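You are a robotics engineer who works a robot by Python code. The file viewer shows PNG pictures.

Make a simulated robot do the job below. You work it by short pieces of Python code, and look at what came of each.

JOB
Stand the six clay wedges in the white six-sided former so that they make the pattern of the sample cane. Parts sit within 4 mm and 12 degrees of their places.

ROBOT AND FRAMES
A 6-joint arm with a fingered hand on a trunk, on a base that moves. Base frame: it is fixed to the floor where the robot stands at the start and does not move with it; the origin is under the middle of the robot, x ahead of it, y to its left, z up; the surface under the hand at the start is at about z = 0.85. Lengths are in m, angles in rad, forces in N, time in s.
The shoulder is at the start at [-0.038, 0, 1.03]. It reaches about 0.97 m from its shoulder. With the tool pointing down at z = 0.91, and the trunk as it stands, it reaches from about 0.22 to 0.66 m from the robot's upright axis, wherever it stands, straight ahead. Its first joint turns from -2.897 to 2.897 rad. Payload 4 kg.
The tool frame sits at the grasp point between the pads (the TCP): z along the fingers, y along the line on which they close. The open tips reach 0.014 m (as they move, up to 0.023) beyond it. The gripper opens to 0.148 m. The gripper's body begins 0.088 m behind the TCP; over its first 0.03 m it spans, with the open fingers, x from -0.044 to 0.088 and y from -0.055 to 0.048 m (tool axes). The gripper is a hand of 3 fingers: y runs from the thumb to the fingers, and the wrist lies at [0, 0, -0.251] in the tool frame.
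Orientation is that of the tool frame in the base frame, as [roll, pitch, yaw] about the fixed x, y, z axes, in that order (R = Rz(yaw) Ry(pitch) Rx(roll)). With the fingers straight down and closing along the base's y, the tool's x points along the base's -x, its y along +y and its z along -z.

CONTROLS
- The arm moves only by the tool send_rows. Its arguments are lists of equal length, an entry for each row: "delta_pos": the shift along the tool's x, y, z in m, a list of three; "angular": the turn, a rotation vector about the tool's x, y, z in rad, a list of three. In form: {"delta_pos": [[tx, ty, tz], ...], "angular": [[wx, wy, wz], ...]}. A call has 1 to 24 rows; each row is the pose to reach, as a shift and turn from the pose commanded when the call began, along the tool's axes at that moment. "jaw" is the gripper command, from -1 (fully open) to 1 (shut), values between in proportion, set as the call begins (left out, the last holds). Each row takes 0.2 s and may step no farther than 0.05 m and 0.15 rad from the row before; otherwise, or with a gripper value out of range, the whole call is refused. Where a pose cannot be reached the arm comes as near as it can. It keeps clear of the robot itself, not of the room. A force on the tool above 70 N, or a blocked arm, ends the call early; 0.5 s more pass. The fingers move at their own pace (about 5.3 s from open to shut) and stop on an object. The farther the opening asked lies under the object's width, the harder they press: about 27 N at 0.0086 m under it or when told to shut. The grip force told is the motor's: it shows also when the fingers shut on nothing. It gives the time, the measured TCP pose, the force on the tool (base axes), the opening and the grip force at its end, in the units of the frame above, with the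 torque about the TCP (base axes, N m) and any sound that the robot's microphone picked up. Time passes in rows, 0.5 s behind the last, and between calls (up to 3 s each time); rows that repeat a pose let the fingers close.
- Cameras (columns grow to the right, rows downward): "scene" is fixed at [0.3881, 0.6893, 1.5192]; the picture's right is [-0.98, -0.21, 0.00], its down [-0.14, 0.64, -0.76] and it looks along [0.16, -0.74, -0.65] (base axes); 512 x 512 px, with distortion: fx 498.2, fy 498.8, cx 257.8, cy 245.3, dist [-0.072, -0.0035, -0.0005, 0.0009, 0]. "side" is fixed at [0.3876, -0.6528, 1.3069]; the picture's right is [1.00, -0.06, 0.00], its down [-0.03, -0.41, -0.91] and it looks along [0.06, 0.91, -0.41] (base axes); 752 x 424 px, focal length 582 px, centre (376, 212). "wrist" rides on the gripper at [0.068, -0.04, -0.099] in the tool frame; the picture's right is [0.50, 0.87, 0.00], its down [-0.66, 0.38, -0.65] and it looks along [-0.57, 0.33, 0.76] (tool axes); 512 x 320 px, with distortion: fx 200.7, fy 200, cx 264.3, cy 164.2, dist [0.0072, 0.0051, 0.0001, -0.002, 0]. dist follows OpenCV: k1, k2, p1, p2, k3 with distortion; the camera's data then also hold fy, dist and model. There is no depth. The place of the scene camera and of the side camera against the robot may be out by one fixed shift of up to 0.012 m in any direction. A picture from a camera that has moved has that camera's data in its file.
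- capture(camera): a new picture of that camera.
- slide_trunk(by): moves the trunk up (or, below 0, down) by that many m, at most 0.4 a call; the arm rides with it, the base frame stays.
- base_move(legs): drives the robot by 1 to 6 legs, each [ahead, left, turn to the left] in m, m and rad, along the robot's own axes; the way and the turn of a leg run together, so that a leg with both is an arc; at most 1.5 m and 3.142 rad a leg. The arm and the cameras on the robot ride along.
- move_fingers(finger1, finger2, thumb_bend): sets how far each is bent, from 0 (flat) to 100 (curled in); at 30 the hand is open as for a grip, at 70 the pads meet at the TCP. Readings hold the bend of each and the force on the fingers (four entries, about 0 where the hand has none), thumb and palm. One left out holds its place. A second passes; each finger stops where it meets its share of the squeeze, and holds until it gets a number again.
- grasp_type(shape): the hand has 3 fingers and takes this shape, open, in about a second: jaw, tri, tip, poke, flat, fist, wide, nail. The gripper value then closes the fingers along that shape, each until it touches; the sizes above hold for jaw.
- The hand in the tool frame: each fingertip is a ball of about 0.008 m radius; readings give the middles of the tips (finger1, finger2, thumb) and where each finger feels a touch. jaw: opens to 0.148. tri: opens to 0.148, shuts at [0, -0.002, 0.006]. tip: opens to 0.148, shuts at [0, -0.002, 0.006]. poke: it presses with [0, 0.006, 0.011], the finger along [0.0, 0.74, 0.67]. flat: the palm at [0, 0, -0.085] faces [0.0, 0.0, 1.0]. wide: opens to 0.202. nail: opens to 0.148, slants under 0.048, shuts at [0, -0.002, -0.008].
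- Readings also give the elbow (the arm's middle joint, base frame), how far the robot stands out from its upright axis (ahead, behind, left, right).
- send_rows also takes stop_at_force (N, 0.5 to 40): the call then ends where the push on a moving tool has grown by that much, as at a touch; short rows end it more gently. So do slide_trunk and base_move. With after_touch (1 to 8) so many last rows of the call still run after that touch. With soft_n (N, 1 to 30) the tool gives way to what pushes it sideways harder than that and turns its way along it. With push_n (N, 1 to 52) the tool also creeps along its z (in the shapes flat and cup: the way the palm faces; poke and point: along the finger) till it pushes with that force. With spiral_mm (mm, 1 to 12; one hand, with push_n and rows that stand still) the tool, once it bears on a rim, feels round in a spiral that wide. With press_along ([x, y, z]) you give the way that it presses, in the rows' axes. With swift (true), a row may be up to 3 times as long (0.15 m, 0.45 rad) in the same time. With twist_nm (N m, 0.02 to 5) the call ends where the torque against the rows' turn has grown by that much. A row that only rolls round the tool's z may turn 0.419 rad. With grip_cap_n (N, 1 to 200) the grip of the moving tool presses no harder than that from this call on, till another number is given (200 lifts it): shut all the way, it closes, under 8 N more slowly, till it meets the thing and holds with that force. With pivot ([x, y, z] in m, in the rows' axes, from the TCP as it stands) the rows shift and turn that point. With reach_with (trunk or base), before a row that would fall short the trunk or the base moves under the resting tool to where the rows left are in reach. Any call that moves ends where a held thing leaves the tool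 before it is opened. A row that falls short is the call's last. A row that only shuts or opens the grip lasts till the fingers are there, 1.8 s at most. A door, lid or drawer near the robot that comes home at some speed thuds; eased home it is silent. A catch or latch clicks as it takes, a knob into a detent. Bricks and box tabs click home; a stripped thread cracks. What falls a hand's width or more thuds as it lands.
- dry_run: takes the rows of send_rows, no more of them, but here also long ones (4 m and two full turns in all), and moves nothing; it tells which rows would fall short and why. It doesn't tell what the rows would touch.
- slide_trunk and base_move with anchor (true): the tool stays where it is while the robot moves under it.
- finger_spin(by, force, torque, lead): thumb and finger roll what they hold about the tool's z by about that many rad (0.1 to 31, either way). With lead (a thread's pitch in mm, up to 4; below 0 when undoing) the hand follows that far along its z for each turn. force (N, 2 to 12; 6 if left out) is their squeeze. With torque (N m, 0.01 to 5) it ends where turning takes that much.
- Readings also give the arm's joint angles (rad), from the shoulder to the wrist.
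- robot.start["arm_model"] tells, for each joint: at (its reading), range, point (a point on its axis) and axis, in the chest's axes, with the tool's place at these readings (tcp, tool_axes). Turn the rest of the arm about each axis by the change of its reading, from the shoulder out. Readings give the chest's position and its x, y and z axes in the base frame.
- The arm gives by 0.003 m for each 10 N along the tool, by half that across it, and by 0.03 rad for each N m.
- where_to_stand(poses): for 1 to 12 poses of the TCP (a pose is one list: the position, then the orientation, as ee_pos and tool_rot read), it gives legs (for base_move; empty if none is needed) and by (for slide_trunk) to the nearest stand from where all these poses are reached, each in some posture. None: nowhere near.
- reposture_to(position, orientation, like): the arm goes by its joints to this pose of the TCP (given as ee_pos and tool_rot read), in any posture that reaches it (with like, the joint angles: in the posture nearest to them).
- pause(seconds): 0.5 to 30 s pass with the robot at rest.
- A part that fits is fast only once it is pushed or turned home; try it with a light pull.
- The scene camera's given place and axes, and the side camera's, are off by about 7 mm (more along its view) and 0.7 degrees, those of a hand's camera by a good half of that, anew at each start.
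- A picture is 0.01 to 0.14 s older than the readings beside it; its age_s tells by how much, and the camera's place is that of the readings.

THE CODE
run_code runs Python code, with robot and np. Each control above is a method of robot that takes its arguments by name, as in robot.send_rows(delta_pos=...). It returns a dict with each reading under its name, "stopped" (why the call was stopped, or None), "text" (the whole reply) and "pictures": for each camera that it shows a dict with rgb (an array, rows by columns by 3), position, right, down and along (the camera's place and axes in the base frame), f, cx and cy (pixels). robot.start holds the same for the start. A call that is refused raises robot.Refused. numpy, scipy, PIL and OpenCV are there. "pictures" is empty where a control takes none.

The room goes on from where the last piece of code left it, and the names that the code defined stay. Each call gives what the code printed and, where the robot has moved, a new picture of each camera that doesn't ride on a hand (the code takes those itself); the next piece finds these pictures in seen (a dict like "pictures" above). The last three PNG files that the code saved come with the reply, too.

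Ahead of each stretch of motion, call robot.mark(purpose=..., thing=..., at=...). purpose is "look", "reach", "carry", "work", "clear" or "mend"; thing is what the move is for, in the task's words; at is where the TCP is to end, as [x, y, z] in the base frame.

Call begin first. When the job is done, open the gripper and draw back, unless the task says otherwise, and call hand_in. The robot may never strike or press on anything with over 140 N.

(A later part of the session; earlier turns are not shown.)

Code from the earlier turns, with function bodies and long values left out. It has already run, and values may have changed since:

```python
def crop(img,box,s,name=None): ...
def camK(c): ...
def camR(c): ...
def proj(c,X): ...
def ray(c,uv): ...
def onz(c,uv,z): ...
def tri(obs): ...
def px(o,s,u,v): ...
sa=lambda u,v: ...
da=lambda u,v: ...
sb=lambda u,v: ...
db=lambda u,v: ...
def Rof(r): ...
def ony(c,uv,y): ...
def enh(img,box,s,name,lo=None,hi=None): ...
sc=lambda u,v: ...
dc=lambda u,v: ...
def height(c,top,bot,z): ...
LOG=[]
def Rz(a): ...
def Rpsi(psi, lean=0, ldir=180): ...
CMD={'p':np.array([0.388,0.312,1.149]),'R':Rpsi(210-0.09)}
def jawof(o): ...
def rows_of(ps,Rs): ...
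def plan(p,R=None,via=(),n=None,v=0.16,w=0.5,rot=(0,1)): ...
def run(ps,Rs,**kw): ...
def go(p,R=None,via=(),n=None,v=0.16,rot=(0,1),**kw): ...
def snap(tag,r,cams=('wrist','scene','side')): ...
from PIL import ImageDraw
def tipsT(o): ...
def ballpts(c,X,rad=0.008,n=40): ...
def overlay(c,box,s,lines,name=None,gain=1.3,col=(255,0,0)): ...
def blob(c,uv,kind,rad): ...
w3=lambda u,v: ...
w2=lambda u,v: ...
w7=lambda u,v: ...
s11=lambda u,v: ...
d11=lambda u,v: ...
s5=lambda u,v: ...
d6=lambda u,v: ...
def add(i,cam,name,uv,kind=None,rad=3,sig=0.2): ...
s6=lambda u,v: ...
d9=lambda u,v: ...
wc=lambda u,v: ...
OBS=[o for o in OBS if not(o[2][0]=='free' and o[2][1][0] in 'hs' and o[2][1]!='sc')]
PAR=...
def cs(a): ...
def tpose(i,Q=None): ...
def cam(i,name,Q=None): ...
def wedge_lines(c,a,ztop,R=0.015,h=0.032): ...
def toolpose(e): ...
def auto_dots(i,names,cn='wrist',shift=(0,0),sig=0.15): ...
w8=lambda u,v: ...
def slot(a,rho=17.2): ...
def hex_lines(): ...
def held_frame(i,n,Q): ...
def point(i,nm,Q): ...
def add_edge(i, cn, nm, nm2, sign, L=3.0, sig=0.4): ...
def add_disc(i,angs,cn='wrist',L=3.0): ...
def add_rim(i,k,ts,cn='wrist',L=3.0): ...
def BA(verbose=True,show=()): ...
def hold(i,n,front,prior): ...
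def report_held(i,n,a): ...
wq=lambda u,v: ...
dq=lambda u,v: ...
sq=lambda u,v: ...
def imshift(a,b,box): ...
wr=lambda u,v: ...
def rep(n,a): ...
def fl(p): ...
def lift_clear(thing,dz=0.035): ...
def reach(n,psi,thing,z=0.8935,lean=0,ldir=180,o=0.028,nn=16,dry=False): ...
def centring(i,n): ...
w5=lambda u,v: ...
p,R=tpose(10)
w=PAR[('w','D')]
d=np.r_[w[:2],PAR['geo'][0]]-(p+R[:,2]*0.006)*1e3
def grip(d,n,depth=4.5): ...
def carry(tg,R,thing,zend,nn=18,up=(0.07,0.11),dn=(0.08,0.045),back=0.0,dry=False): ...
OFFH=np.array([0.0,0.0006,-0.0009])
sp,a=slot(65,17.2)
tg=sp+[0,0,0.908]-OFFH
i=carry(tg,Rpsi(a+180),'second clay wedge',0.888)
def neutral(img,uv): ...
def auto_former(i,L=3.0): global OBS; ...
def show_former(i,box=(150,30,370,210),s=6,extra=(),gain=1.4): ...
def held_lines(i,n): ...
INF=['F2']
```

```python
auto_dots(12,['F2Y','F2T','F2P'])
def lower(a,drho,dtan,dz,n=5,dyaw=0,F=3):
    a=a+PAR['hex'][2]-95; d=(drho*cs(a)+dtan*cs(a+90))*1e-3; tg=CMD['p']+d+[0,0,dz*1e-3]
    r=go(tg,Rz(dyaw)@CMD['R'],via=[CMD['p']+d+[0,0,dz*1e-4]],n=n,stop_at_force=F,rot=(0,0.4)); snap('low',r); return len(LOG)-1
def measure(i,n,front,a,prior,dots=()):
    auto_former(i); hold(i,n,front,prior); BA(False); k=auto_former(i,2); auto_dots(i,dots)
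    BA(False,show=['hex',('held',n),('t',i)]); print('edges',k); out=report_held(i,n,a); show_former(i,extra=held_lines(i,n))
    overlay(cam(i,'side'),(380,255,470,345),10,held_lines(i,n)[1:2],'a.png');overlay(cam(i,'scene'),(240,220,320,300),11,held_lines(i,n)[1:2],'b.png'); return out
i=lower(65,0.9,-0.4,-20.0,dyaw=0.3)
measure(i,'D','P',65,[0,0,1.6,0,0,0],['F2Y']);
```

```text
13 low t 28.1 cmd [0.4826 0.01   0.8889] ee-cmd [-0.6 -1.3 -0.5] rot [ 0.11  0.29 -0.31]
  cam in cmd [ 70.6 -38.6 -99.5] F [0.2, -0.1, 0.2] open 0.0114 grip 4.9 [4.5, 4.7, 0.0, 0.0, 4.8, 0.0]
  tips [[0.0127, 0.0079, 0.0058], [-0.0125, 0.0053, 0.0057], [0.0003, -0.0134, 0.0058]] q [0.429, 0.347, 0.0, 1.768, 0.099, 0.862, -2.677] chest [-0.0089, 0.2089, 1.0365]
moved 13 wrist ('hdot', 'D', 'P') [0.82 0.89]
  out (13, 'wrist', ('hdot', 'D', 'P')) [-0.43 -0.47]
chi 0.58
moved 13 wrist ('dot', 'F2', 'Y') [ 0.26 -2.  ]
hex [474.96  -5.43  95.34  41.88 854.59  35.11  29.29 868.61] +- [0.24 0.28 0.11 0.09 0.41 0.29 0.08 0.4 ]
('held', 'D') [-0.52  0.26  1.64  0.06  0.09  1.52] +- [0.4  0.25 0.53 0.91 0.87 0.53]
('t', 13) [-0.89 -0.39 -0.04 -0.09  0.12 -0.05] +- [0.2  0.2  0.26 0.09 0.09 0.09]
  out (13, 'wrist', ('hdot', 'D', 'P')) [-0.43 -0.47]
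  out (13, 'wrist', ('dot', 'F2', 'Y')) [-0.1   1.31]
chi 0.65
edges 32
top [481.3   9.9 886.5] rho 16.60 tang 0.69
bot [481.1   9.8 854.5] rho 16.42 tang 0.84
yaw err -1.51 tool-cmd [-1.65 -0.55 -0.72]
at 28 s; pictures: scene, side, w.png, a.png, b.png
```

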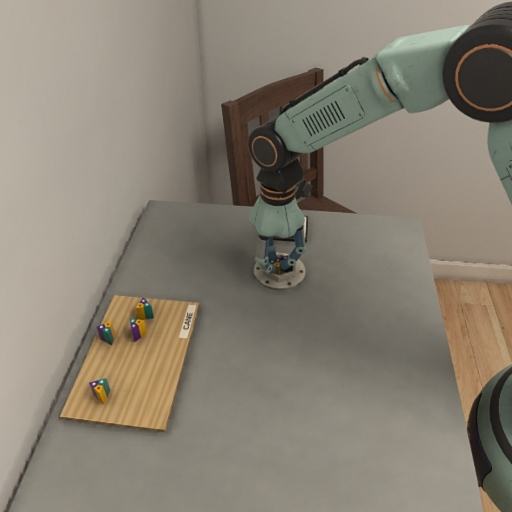

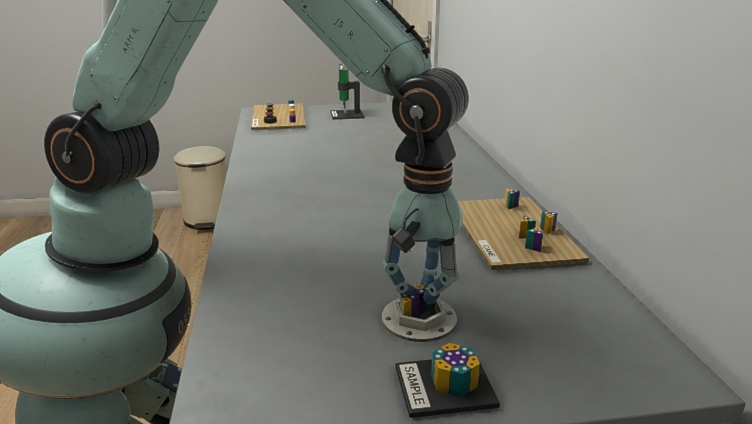

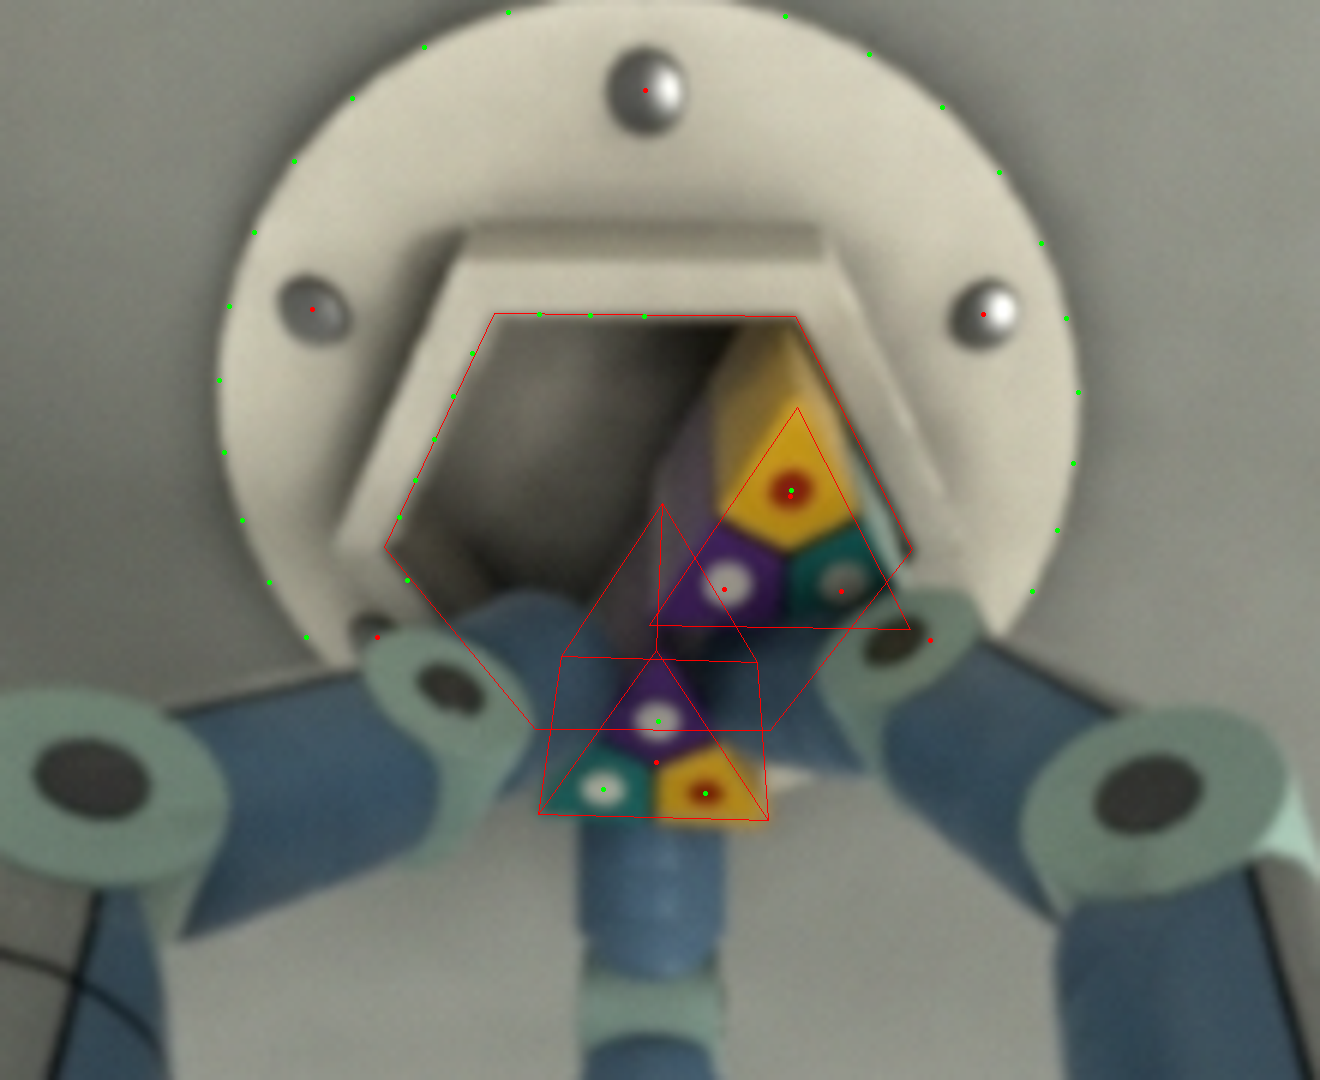

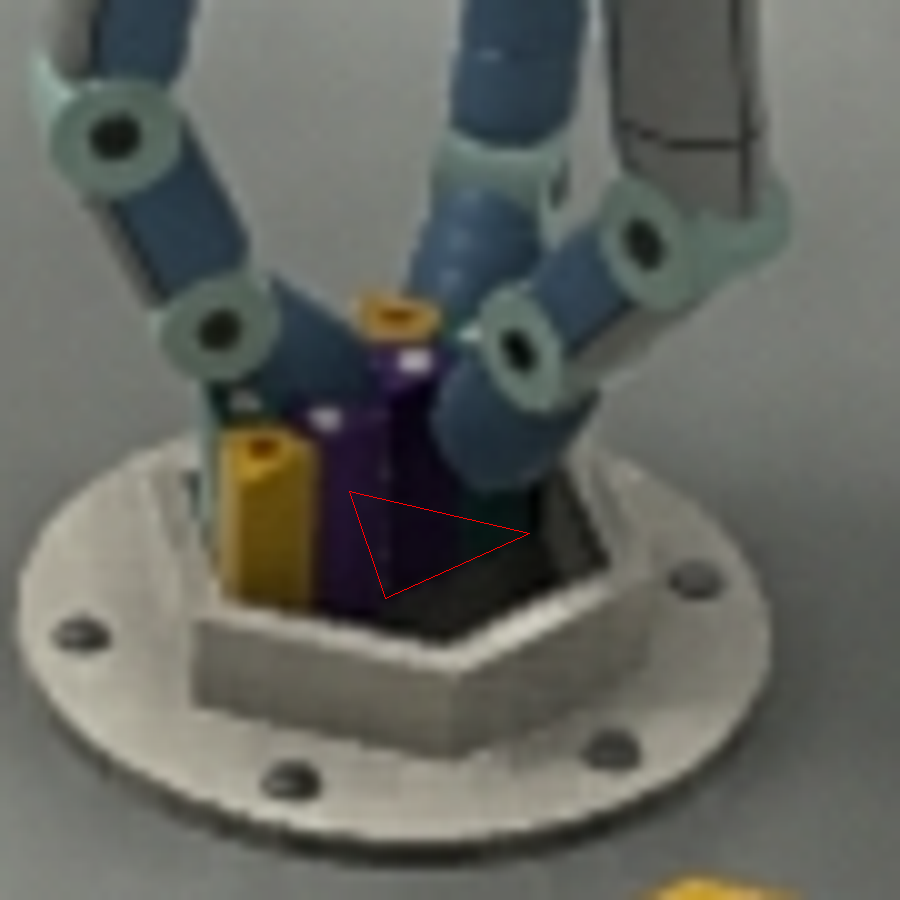

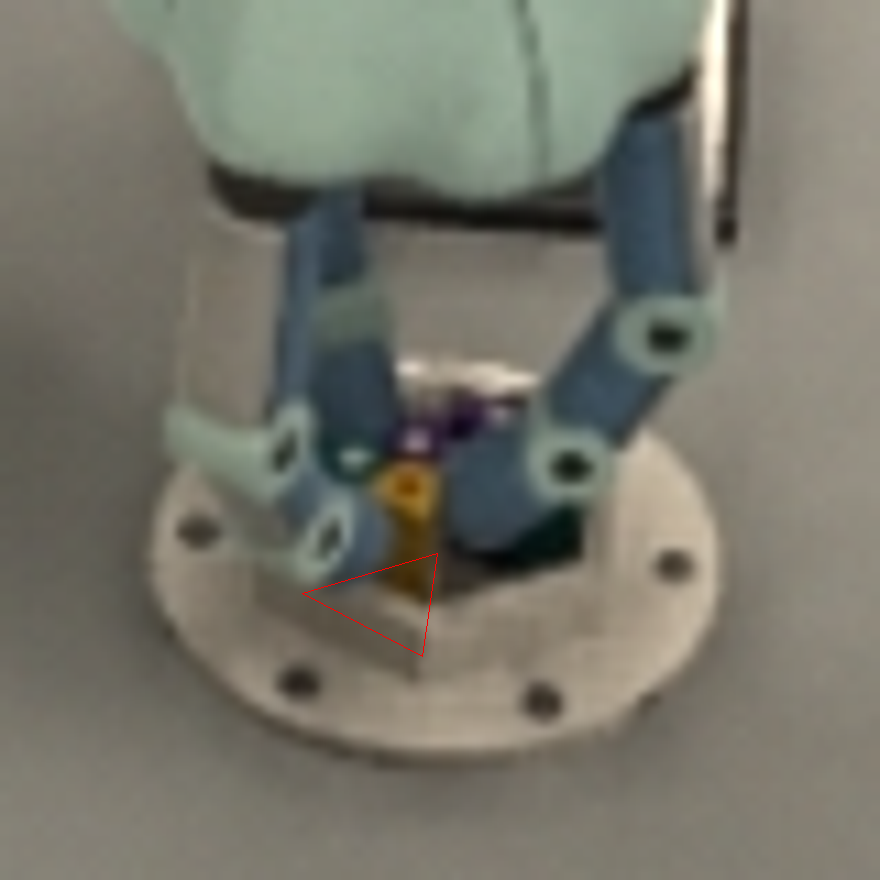

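```python
OBS=[o for o in OBS if not(o[0]==13 and o[2][0] in('dot','hdot'))]
i=lower(65,0.9,-0.7,0.3,n=2)
measure(i,'Db','P',65,[0,0,1.6,0,0,0]);
```

```text
14 low t 28.9 cmd [0.4837 0.0105 0.8892] ee-cmd [ 0.1 -2.  -0.4] rot [ 0.02  0.23 -0.31]
  cam in cmd [ 69.9 -39.9 -98.2] F [-0.2, -0.1, -0.7] open 0.0115 grip 5.2 [4.6, 4.5, 0.0, 0.0, 5.2, 0.0]
  tips [[0.0127, 0.0079, 0.0058], [-0.012, 0.0065, 0.0063], [0.0003, -0.0134, 0.0058]] q [0.428, 0.351, 0.0, 1.761, 0.098, 0.866, -2.674] chest [-0.0089, 0.2089, 1.0365]
chi 0.52
hex [475.06  -5.28  95.33  41.89 854.53  35.1   29.33 868.56] +- [0.23 0.28 0.11 0.09 0.41 0.29 0.07 0.39]
('held', 'Db') [-0.18  0.32  1.45  0.45 -0.62  0.86] +- [0.42 0.26 0.55 0.99 0.96 0.61]
('t', 14) [-0.65 -0.72  0.06 -0.03  0.01  0.01] +- [0.19 0.19 0.26 0.09 0.09 0.09]
chi 0.52
edges 32
top [482.8   9.7 886.8] rho 16.80 tang -0.76
bot [483.1   9.7 854.8] rho 16.93 tang -1.07
yaw err -0.83 tool-cmd [-0.86 -1.21 -0.91]
at 29 s; pictures: scene, side, w.png, a.png, b.png
```

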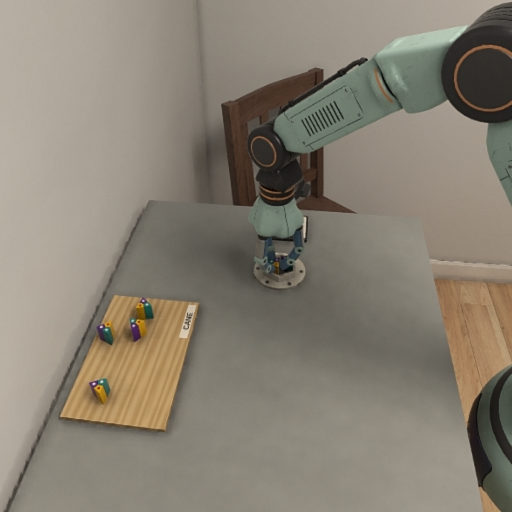

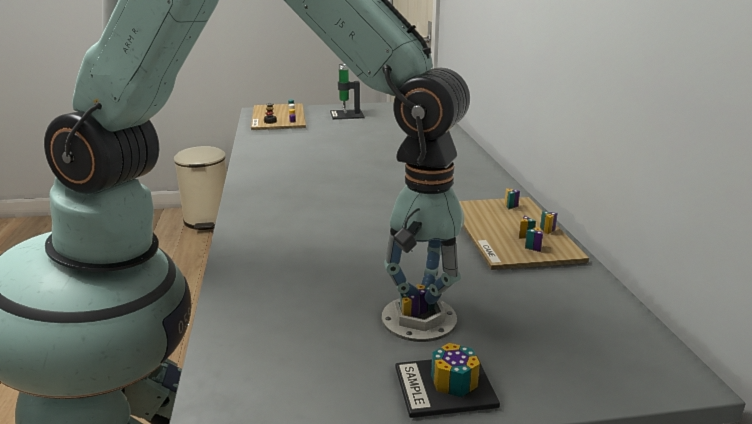

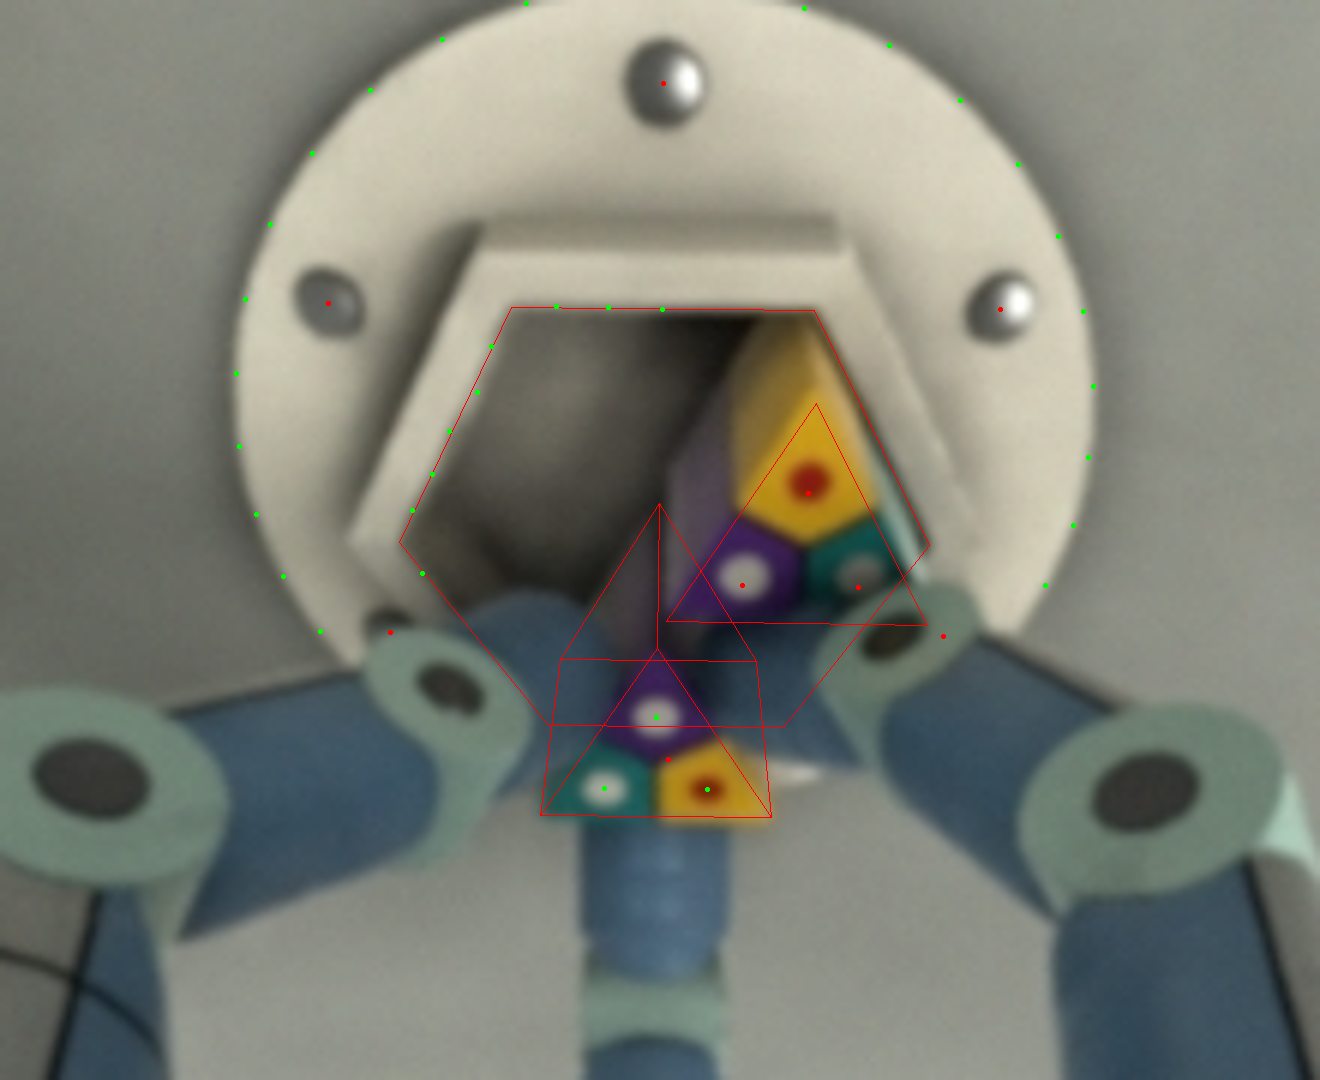

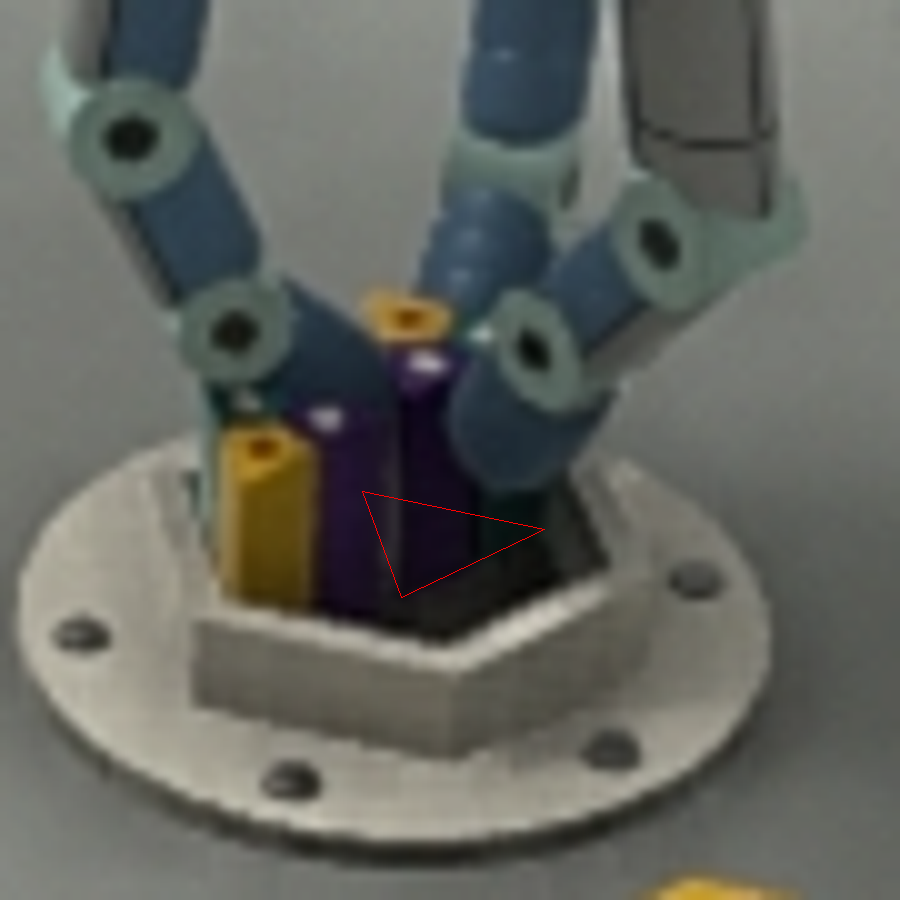

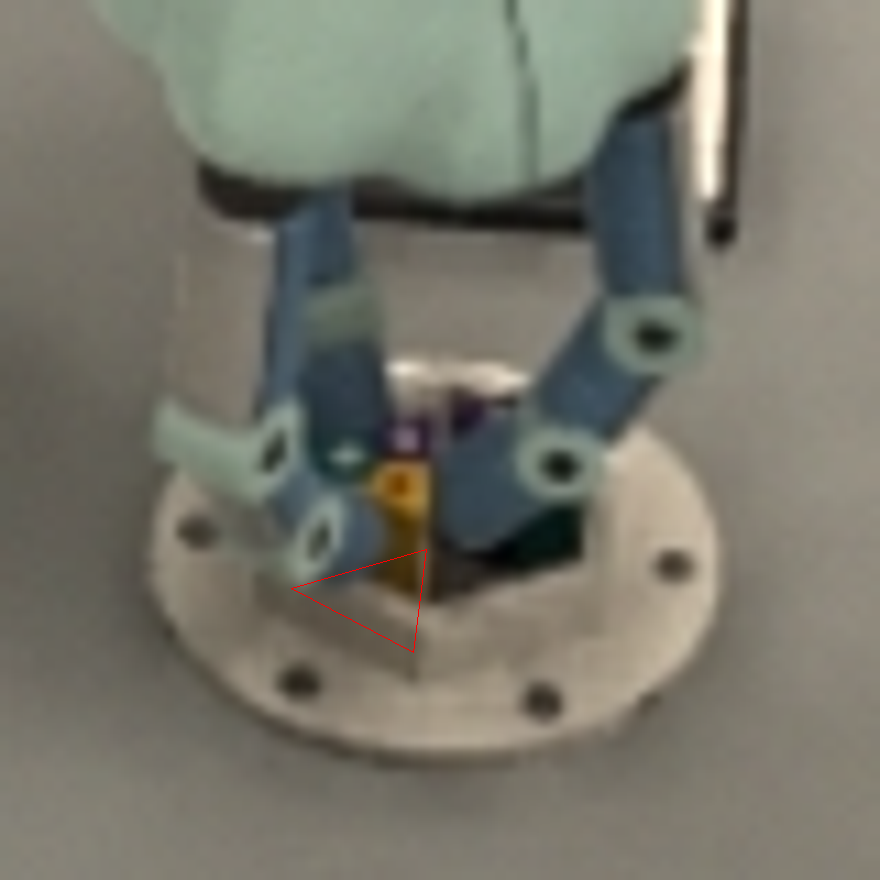

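```python
robot.mark(purpose='mend',thing='second clay wedge',at=fl(CMD['p']+[0,0,0.0035]))
i=lower(65,0.3,0.8,3.5,n=2)
measure(i,'Dc','P',65,[0,0,1.6,0,0,0]);
```

```text
15 low t 29.7 cmd [0.4831 0.0111 0.8927] ee-cmd [-0.6  0.1 -1.6] rot [ 0.02  0.23 -0.31]
  cam in cmd [ 68.8 -39.2 -99.3] F [-0.6, -0.4, -0.2] open 0.0115 grip 5.2 [4.6, 4.0, 0.1, 0.0, 5.4, 0.1]
  tips [[0.0127, 0.0079, 0.0058], [-0.012, 0.0065, 0.0063], [0.0003, -0.0134, 0.0058]] q [0.426, 0.344, 0.0, 1.763, 0.096, 0.871, -2.67] chest [-0.0089, 0.2088, 1.0365]
chi 0.51
hex [475.1   -5.17  95.34  41.89 854.54  35.09  29.35 868.59] +- [0.22 0.27 0.11 0.09 0.4  0.29 0.07 0.39]
('held', 'Dc') [-0.22  0.4   1.58  0.84  0.18  0.04] +- [0.42 0.26 0.55 0.99 0.95 0.61]
('t', 15) [-0.31 -0.85 -0.05 -0.04 -0.01 -0.  ] +- [0.19 0.19 0.25 0.09 0.09 0.09]
chi 0.51
edges 33
top [482.4  11.  890.1] rho 17.78 tang 0.09
bot [482.5  10.6 858.1] rho 17.41 tang -0.20
yaw err -0.04 tool-cmd [-0.57 -0.53 -1.05]
at 30 s; pictures: scene, side, w.png, a.png, b.png
```

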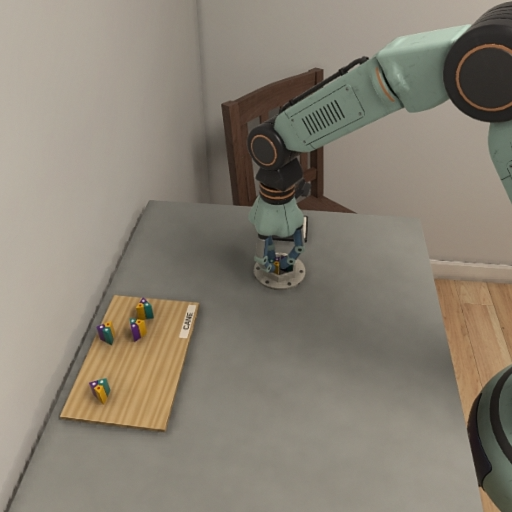

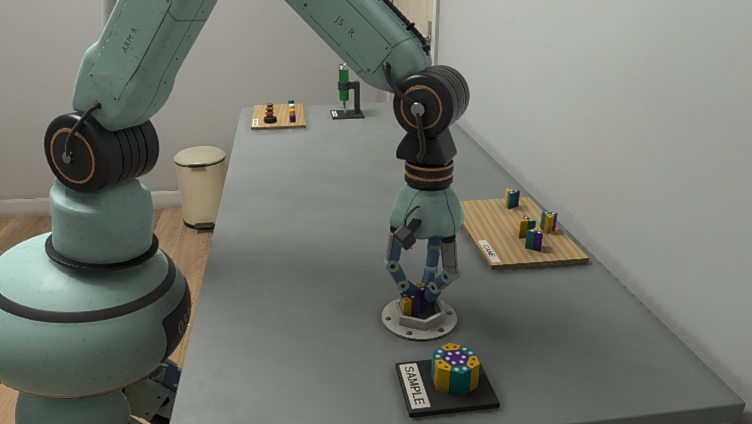

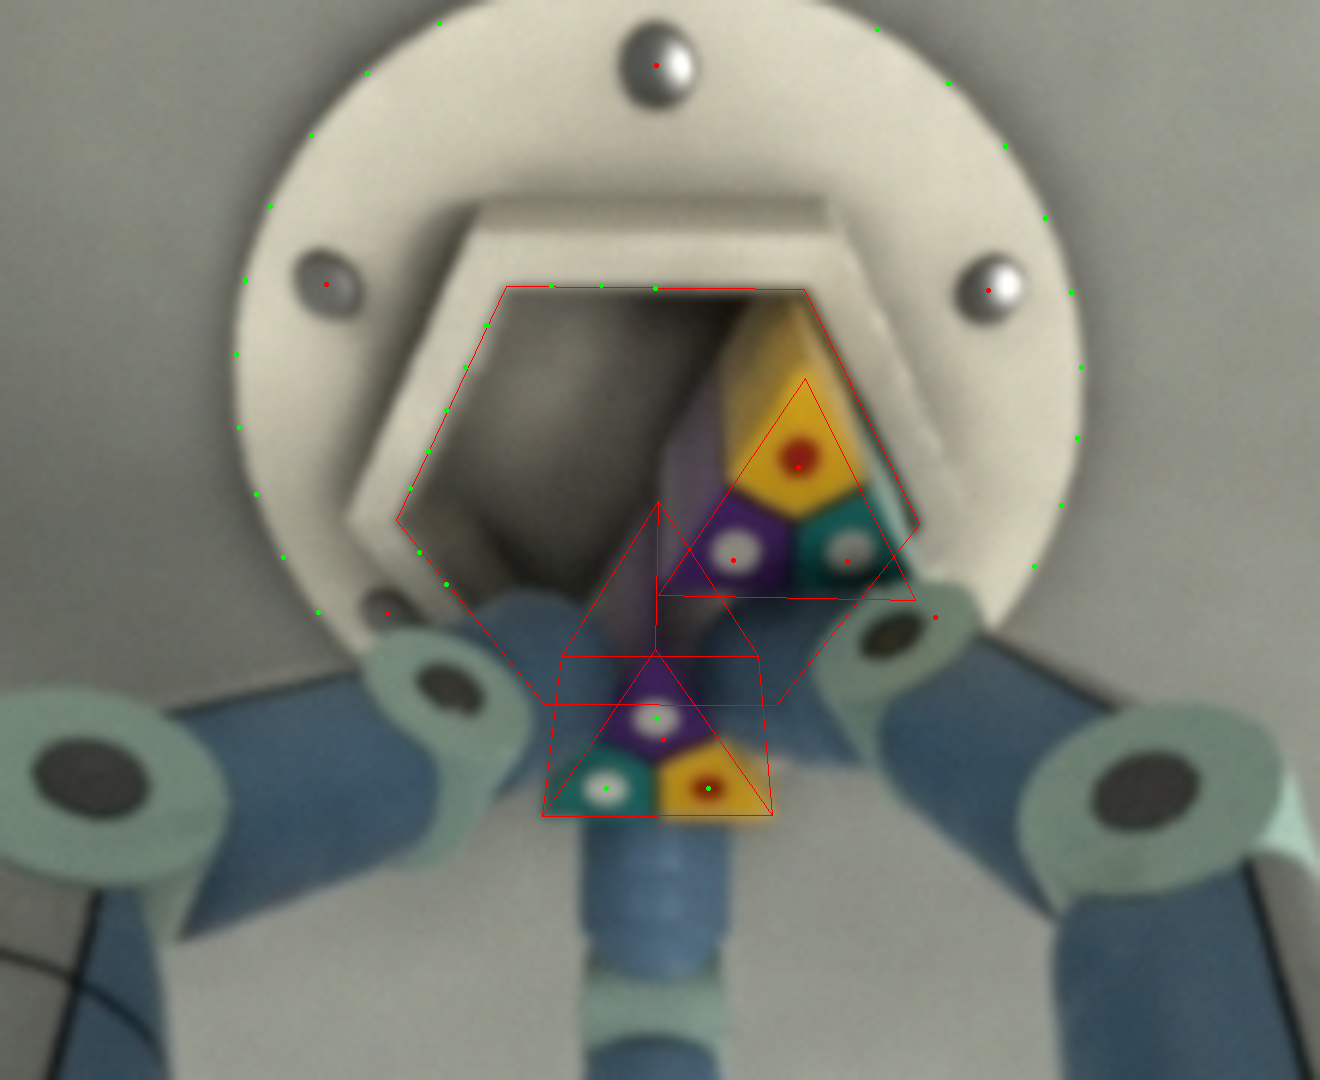

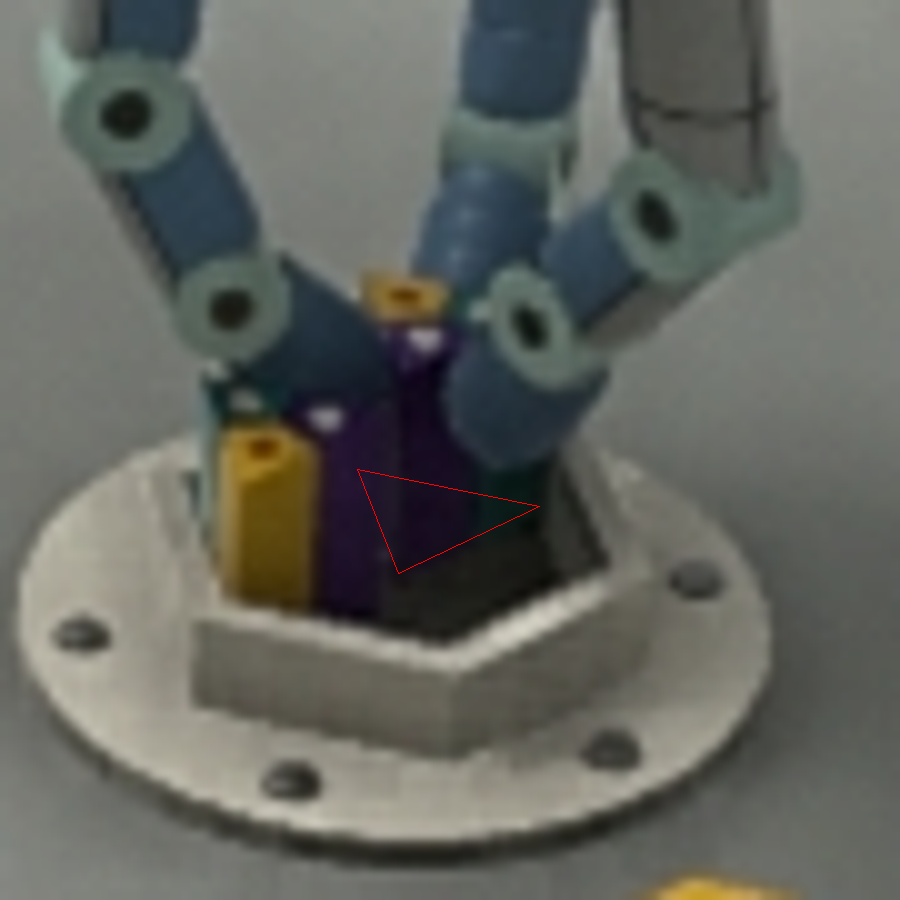

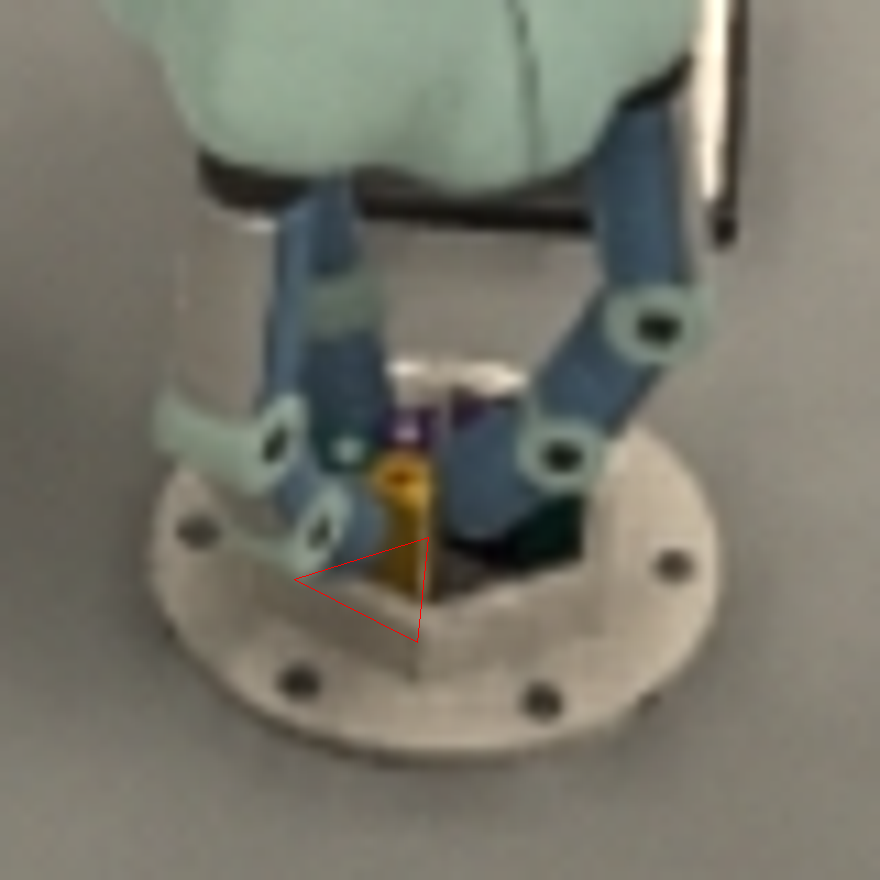

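```python
def release(thing,o=0.0185):
    robot.mark(purpose='clear',thing=thing,at=fl(CMD['p']+[0,0,0.035]))
    r=run([CMD['p']],[CMD['R']],jaw=jawof(o)); snap('rel',r)
    if 'sound' in r['text']: print(r['text'])
    return len(LOG)-1
i=release('second clay wedge')
PAR[('w','F3')]=PAR[('w','F2')]+[-0.5,-0.8,0]; PAR[('w','D2')]=np.array([482.5,10.7,245.3]); INF=['F3','D2']
auto_former(i); BA(False); auto_dots(i,['F3P','F3Y','D2P','D2Y','D2T']); BA(False,show=['zin']); rep('F3',185); rep('D2',65); show_former(i)
```

```text
16 rel t 30.8 cmd [0.4831 0.0111 0.8927] ee-cmd [-0.5  0.4 -1.6] rot [ 0.02  0.23 -0.31]
  cam in cmd [ 68.6 -39.1 -99.3] F [-0.2, -0.1, -0.4] open 0.0171 grip 0.1 [0.1, 0.0, 0.0, 0.0, 0.0, 0.1]
  tips [[0.0163, 0.0095, 0.0057], [-0.0141, 0.0079, 0.0059], [-0.0004, -0.017, 0.0064]] q [0.426, 0.344, 0.0, 1.761, 0.098, 0.873, -2.672] chest [-0.0089, 0.2089, 1.0365]
chi 0.5
moved 16 wrist ('dot', 'D2', 'P') [ 0.03 -1.86]
moved 16 wrist ('dot', 'D2', 'Y') [ 0.06 -1.75]
moved 16 wrist ('dot', 'D2', 'T') [ 0.04 -1.62]
zin [886.21] +- [0.39]
chi 0.5
F3 rho 16.54 tang 1.47 yaw 0.1
D2 rho 16.01 tang -0.07 yaw 0.2
at 31 s; pictures: scene, side, w.png
```

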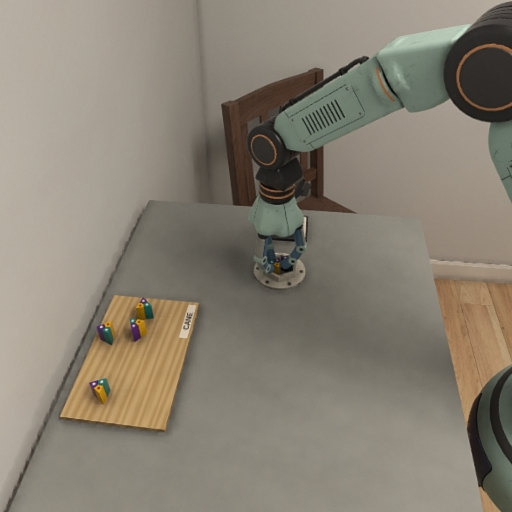

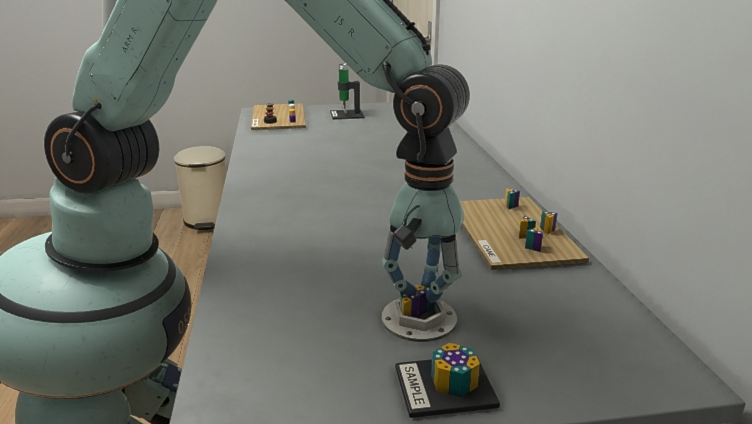

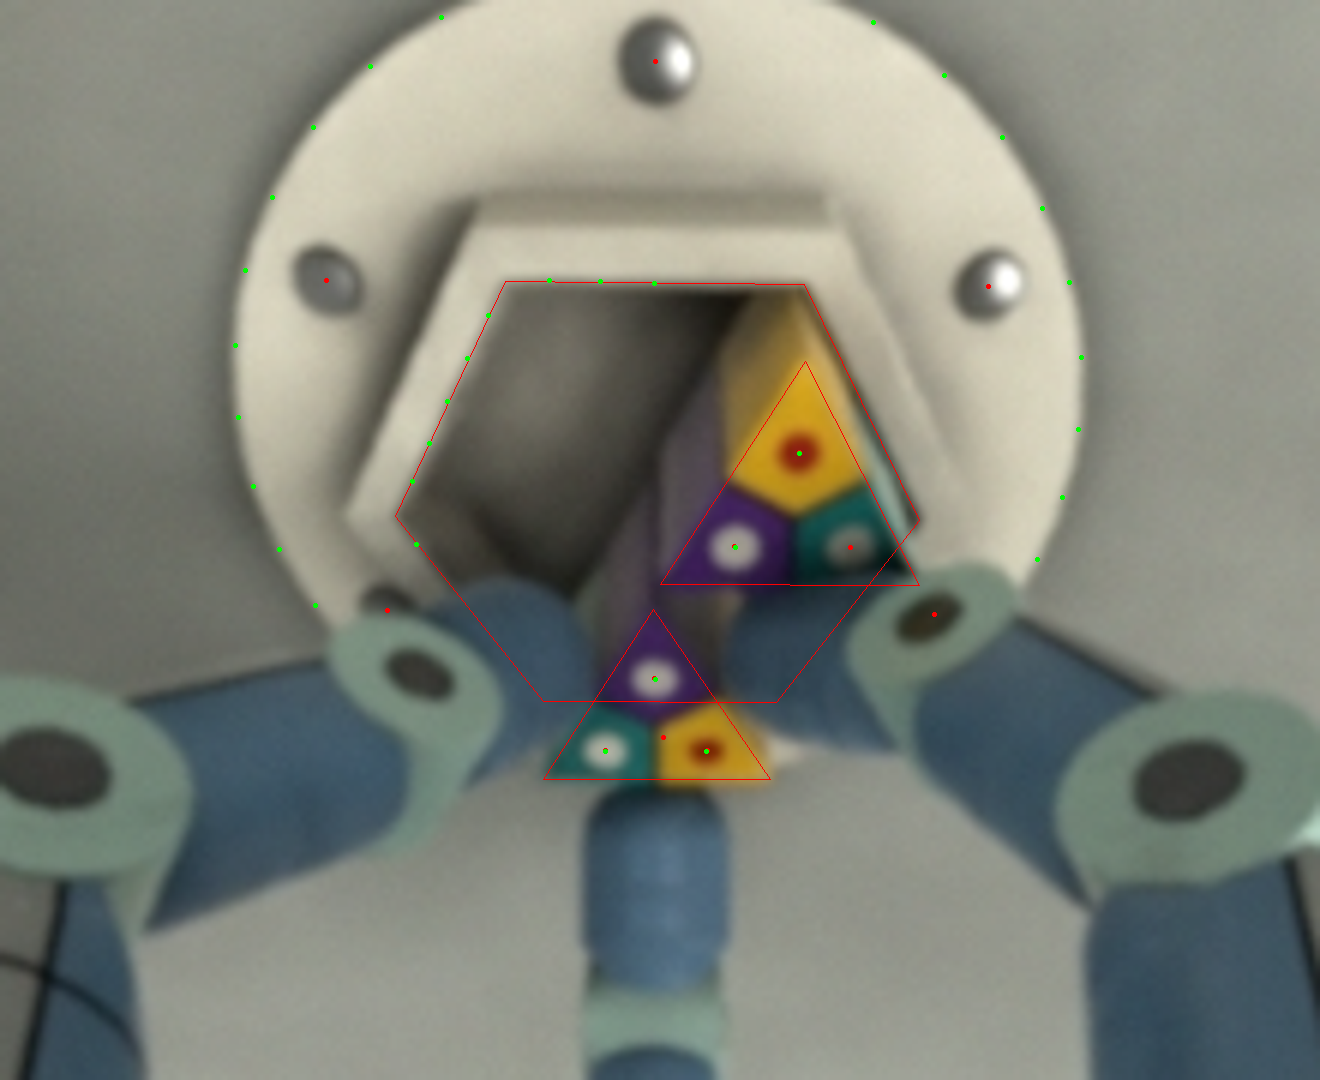

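```python
e=lift_clear('second clay wedge'); i=len(LOG)-1
auto_former(i); BA(False); auto_dots(i,[n+k for n in INF for k in 'PYT']); auto_dots(i,[n+k for n in INF for k in 'PYT'],'scene',sig=0.2); BA(False,show=['zin','geo','hex']); rep('F3',185); rep('D2',65); show_former(i,box=(150,0,370,180))
OFF=np.array([-0.0005,-0.0006,-0.0007])
reach('C',132,'third clay wedge',z=0.8946,lean=4,ldir=186,nn=19,dry=True)
```

```text
17 clear t 31.8 cmd [0.4831 0.0111 0.9277] ee-cmd [-0.6  0.5  0.9] rot [ 0.02  0.23 -0.31]
  cam in cmd [  68.8  -39.4 -102.2] F [0.4, -0.4, 0.0] open 0.0183 grip 0.0 [0.0, 0.1, 0.1, 0.0, 0.0, 0.1]
  tips [[0.014, 0.0077, 0.0057], [-0.0141, 0.0079, 0.0059], [-0.0004, -0.017, 0.0064]] q [0.431, 0.291, 0.0, 1.73, 0.093, 0.956, -2.667] chest [-0.0091, 0.2089, 1.0365]
chi 0.49
geo [892.14   6.53  15.03  31.56] +- [0.37 0.01 0.07 0.2 ]
hex [475.19  -5.06  95.35  41.9  854.5   35.09  29.4  868.56] +- [0.21 0.26 0.11 0.09 0.39 0.29 0.07 0.38]
zin [886.14] +- [0.37]
chi 0.49
F3 rho 16.53 tang 1.50 yaw 0.5
D2 rho 16.01 tang -0.13 yaw 0.3
every row is in reach
fingertips at the last pose, as now bent (base frame): [[0.732, 0.242, 0.89], [0.737, 0.214, 0.89], [0.71, 0.223, 0.888]]
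[[-241.7 -214.1   33.7]
 [-235.9 -209.    37.2]
 [-226.2 -200.3   42.4]
 [-212.3 -187.9   48.7]
 [-194.1 -171.6   55.3]
 [-174.7 -154.2   61.1]
 [-155.1 -136.7   65.7]
 [-135.3 -119.    69.4]
 [-115.5 -101.3   72.1]
 [ -95.6  -83.6   73.9]
 [ -75.7  -65.8   74.5]
 [ -55.7  -48.1   73.6]
 [ -35.8  -30.6   70.2]
 [ -16.7  -14.    62.1]
 [  -3.4   -2.7   44.5]
 [  -0.3   -0.2   25.3]
 [  -0.    -0.    11.2]
 [  -0.    -0.     2.8]
 [   0.     0.     0. ]]
at 32 s; pictures: scene, side, w.png
```

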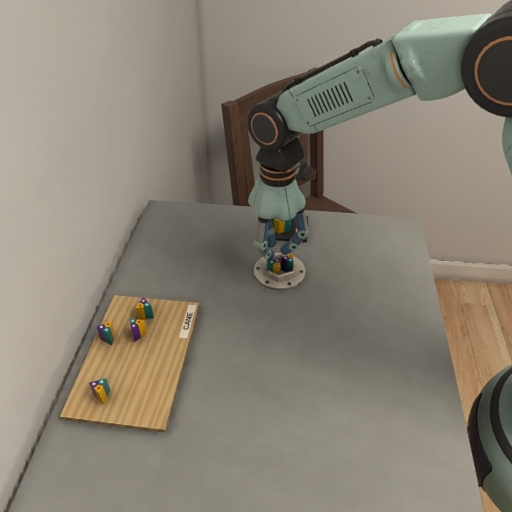

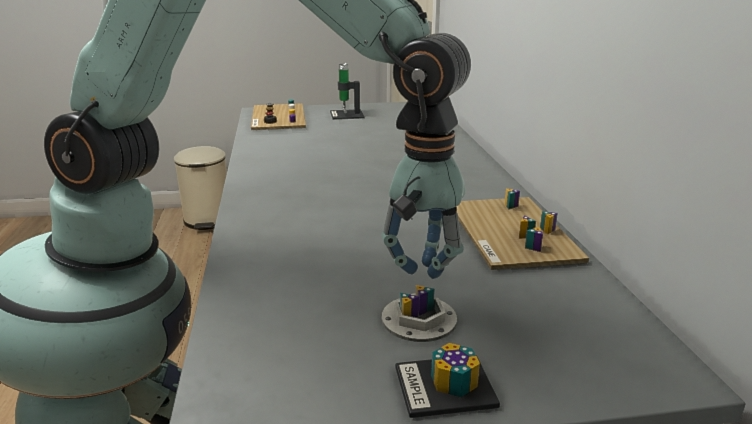

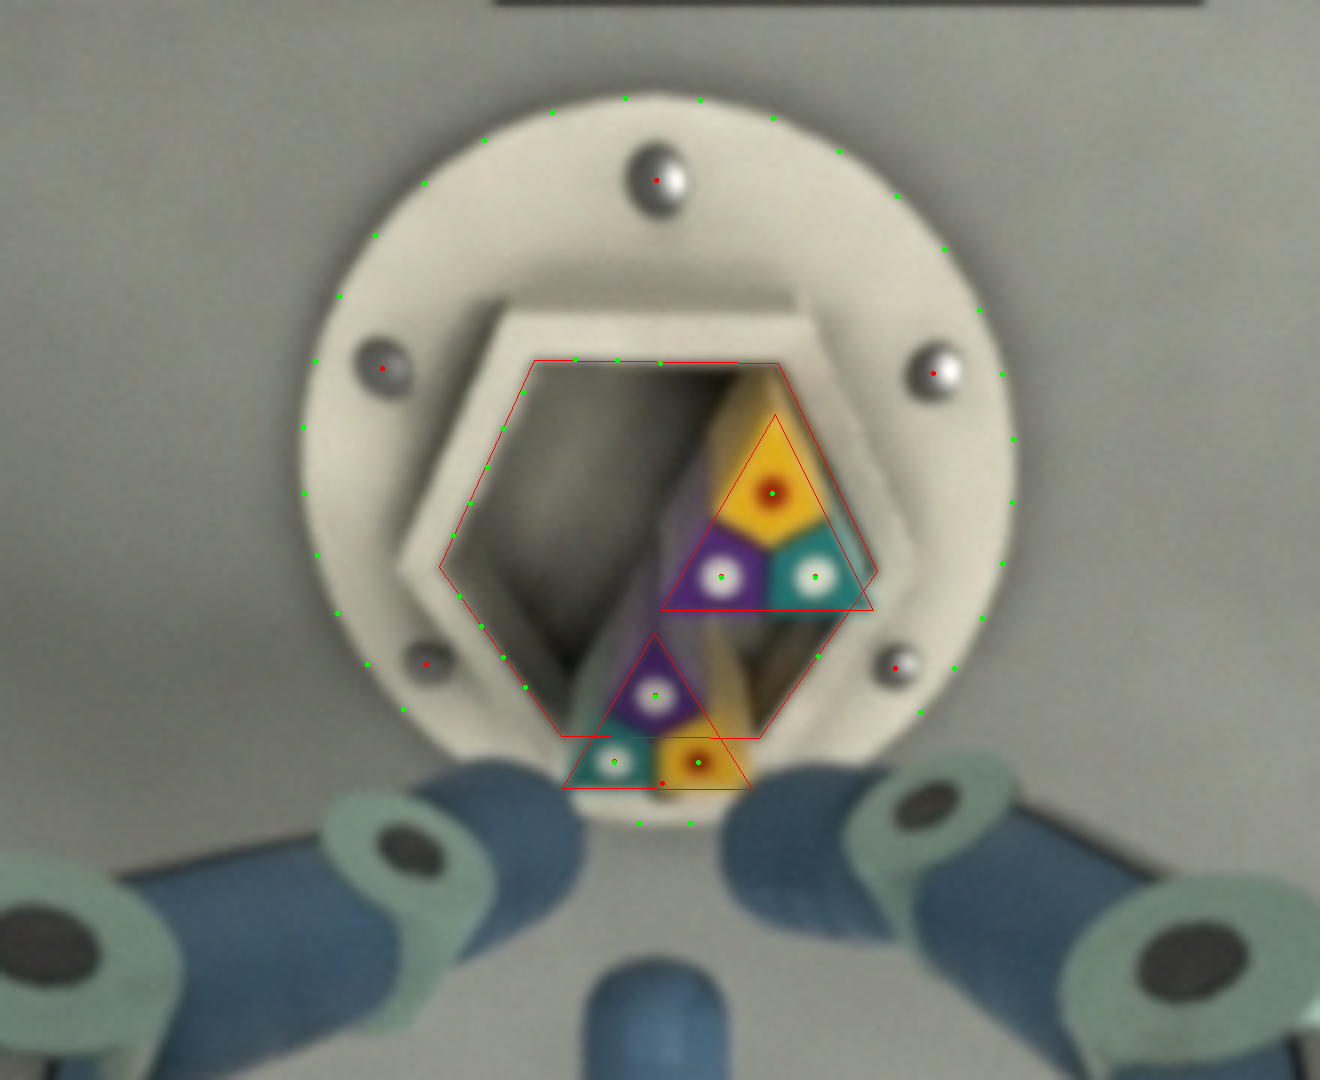

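```python
e=reach('C',132,'third clay wedge',z=0.8946,lean=4,ldir=186,nn=19,o=0.026); i=len(LOG)-1
d,dy=centring(i,'C')
crop(e['wrist']['rgb'],(0,0,512,320),3,'a.png');
```

```text
Traceback (most recent call last):
  File "code36", line 2, in <module>
    e=reach('C',132,'third clay wedge',z=0.8946,lean=4,ldir=186,nn=19,o=0.026); i=len(LOG)-1
  File "code26", line 15, in reach
    r=run(ps,Rs,jaw=jawof(o)); return snap(n+'_down',r)
  File "code10", line 25, in run
    r=robot.send_rows(**rows_of(ps,Rs),**kw)
Refused: row 5 steps farther than a row can; nothing moved
at 32 s; pictures: scene, side
```

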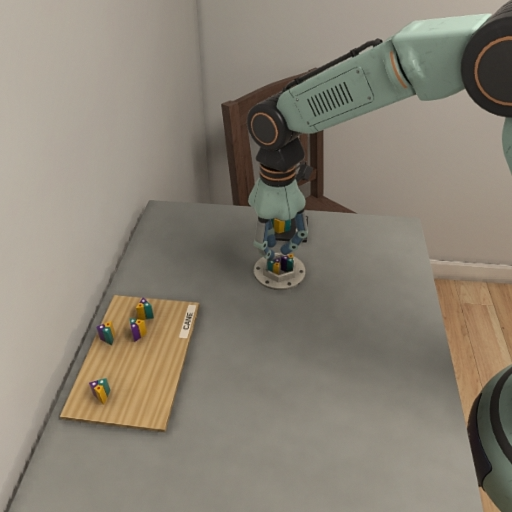

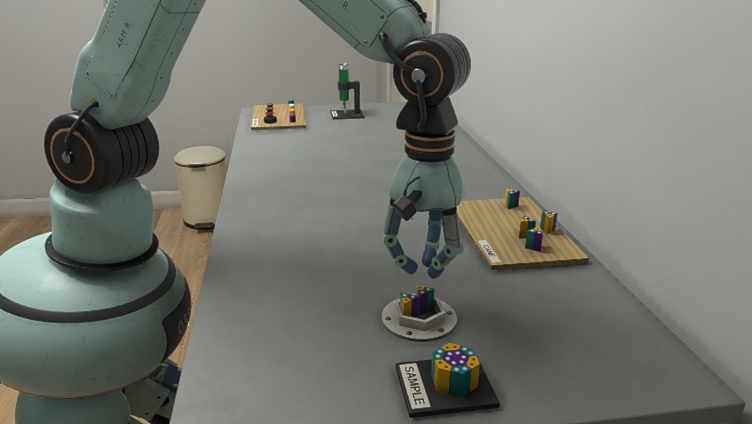

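```python
e=reach('C',132,'third clay wedge',z=0.8946,lean=4,ldir=186,nn=23,o=0.026); i=len(LOG)-1
d,dy=centring(i,'C')
crop(e['wrist']['rgb'],(0,0,512,320),3,'a.png');
```

```text
18 C_down t 36.6 cmd [0.7266 0.2269 0.8953] ee-cmd [ 1.1 -1.  -0.9] rot [ 0.04 -0.12 -0.13]
  cam in cmd [ 68.6 -38.8 -99.3] F [0.3, 1.3, -0.1] open 0.0268 grip 0.0 [0.0, 0.0, 0.1, 0.0, 0.0, 0.1]
  tips [[0.0181, 0.0094, 0.0062], [-0.0179, 0.01, 0.0063], [-0.0005, -0.0207, 0.0055]] q [-0.026, 0.867, 0.0, 0.733, 0.0, 1.283, -0.182] chest [-0.0088, 0.2089, 1.0365]
moved 18 wrist ('dot', 'C', 'P') [-1.32  0.71]
moved 18 wrist ('dot', 'C', 'Y') [-1.26  0.68]
moved 18 wrist ('dot', 'C', 'T') [-1.34  0.7 ]
('w', 'C') [726.41 226.11  11.87] +- [0.26 0.27 0.2 ]
('t', 18) [ 0.27  0.62 -0.16  0.    0.    0.  ] +- [0.33 0.34 0.39 0.09 0.09 0.09]
chi 0.49
wedge top - tips centre [-1.28 -0.74  3.89] yaw 0.1 tool-cmd [ 0.65 -0.04 -1.  ]
at 37 s; pictures: scene, side, w.png, a.png
```

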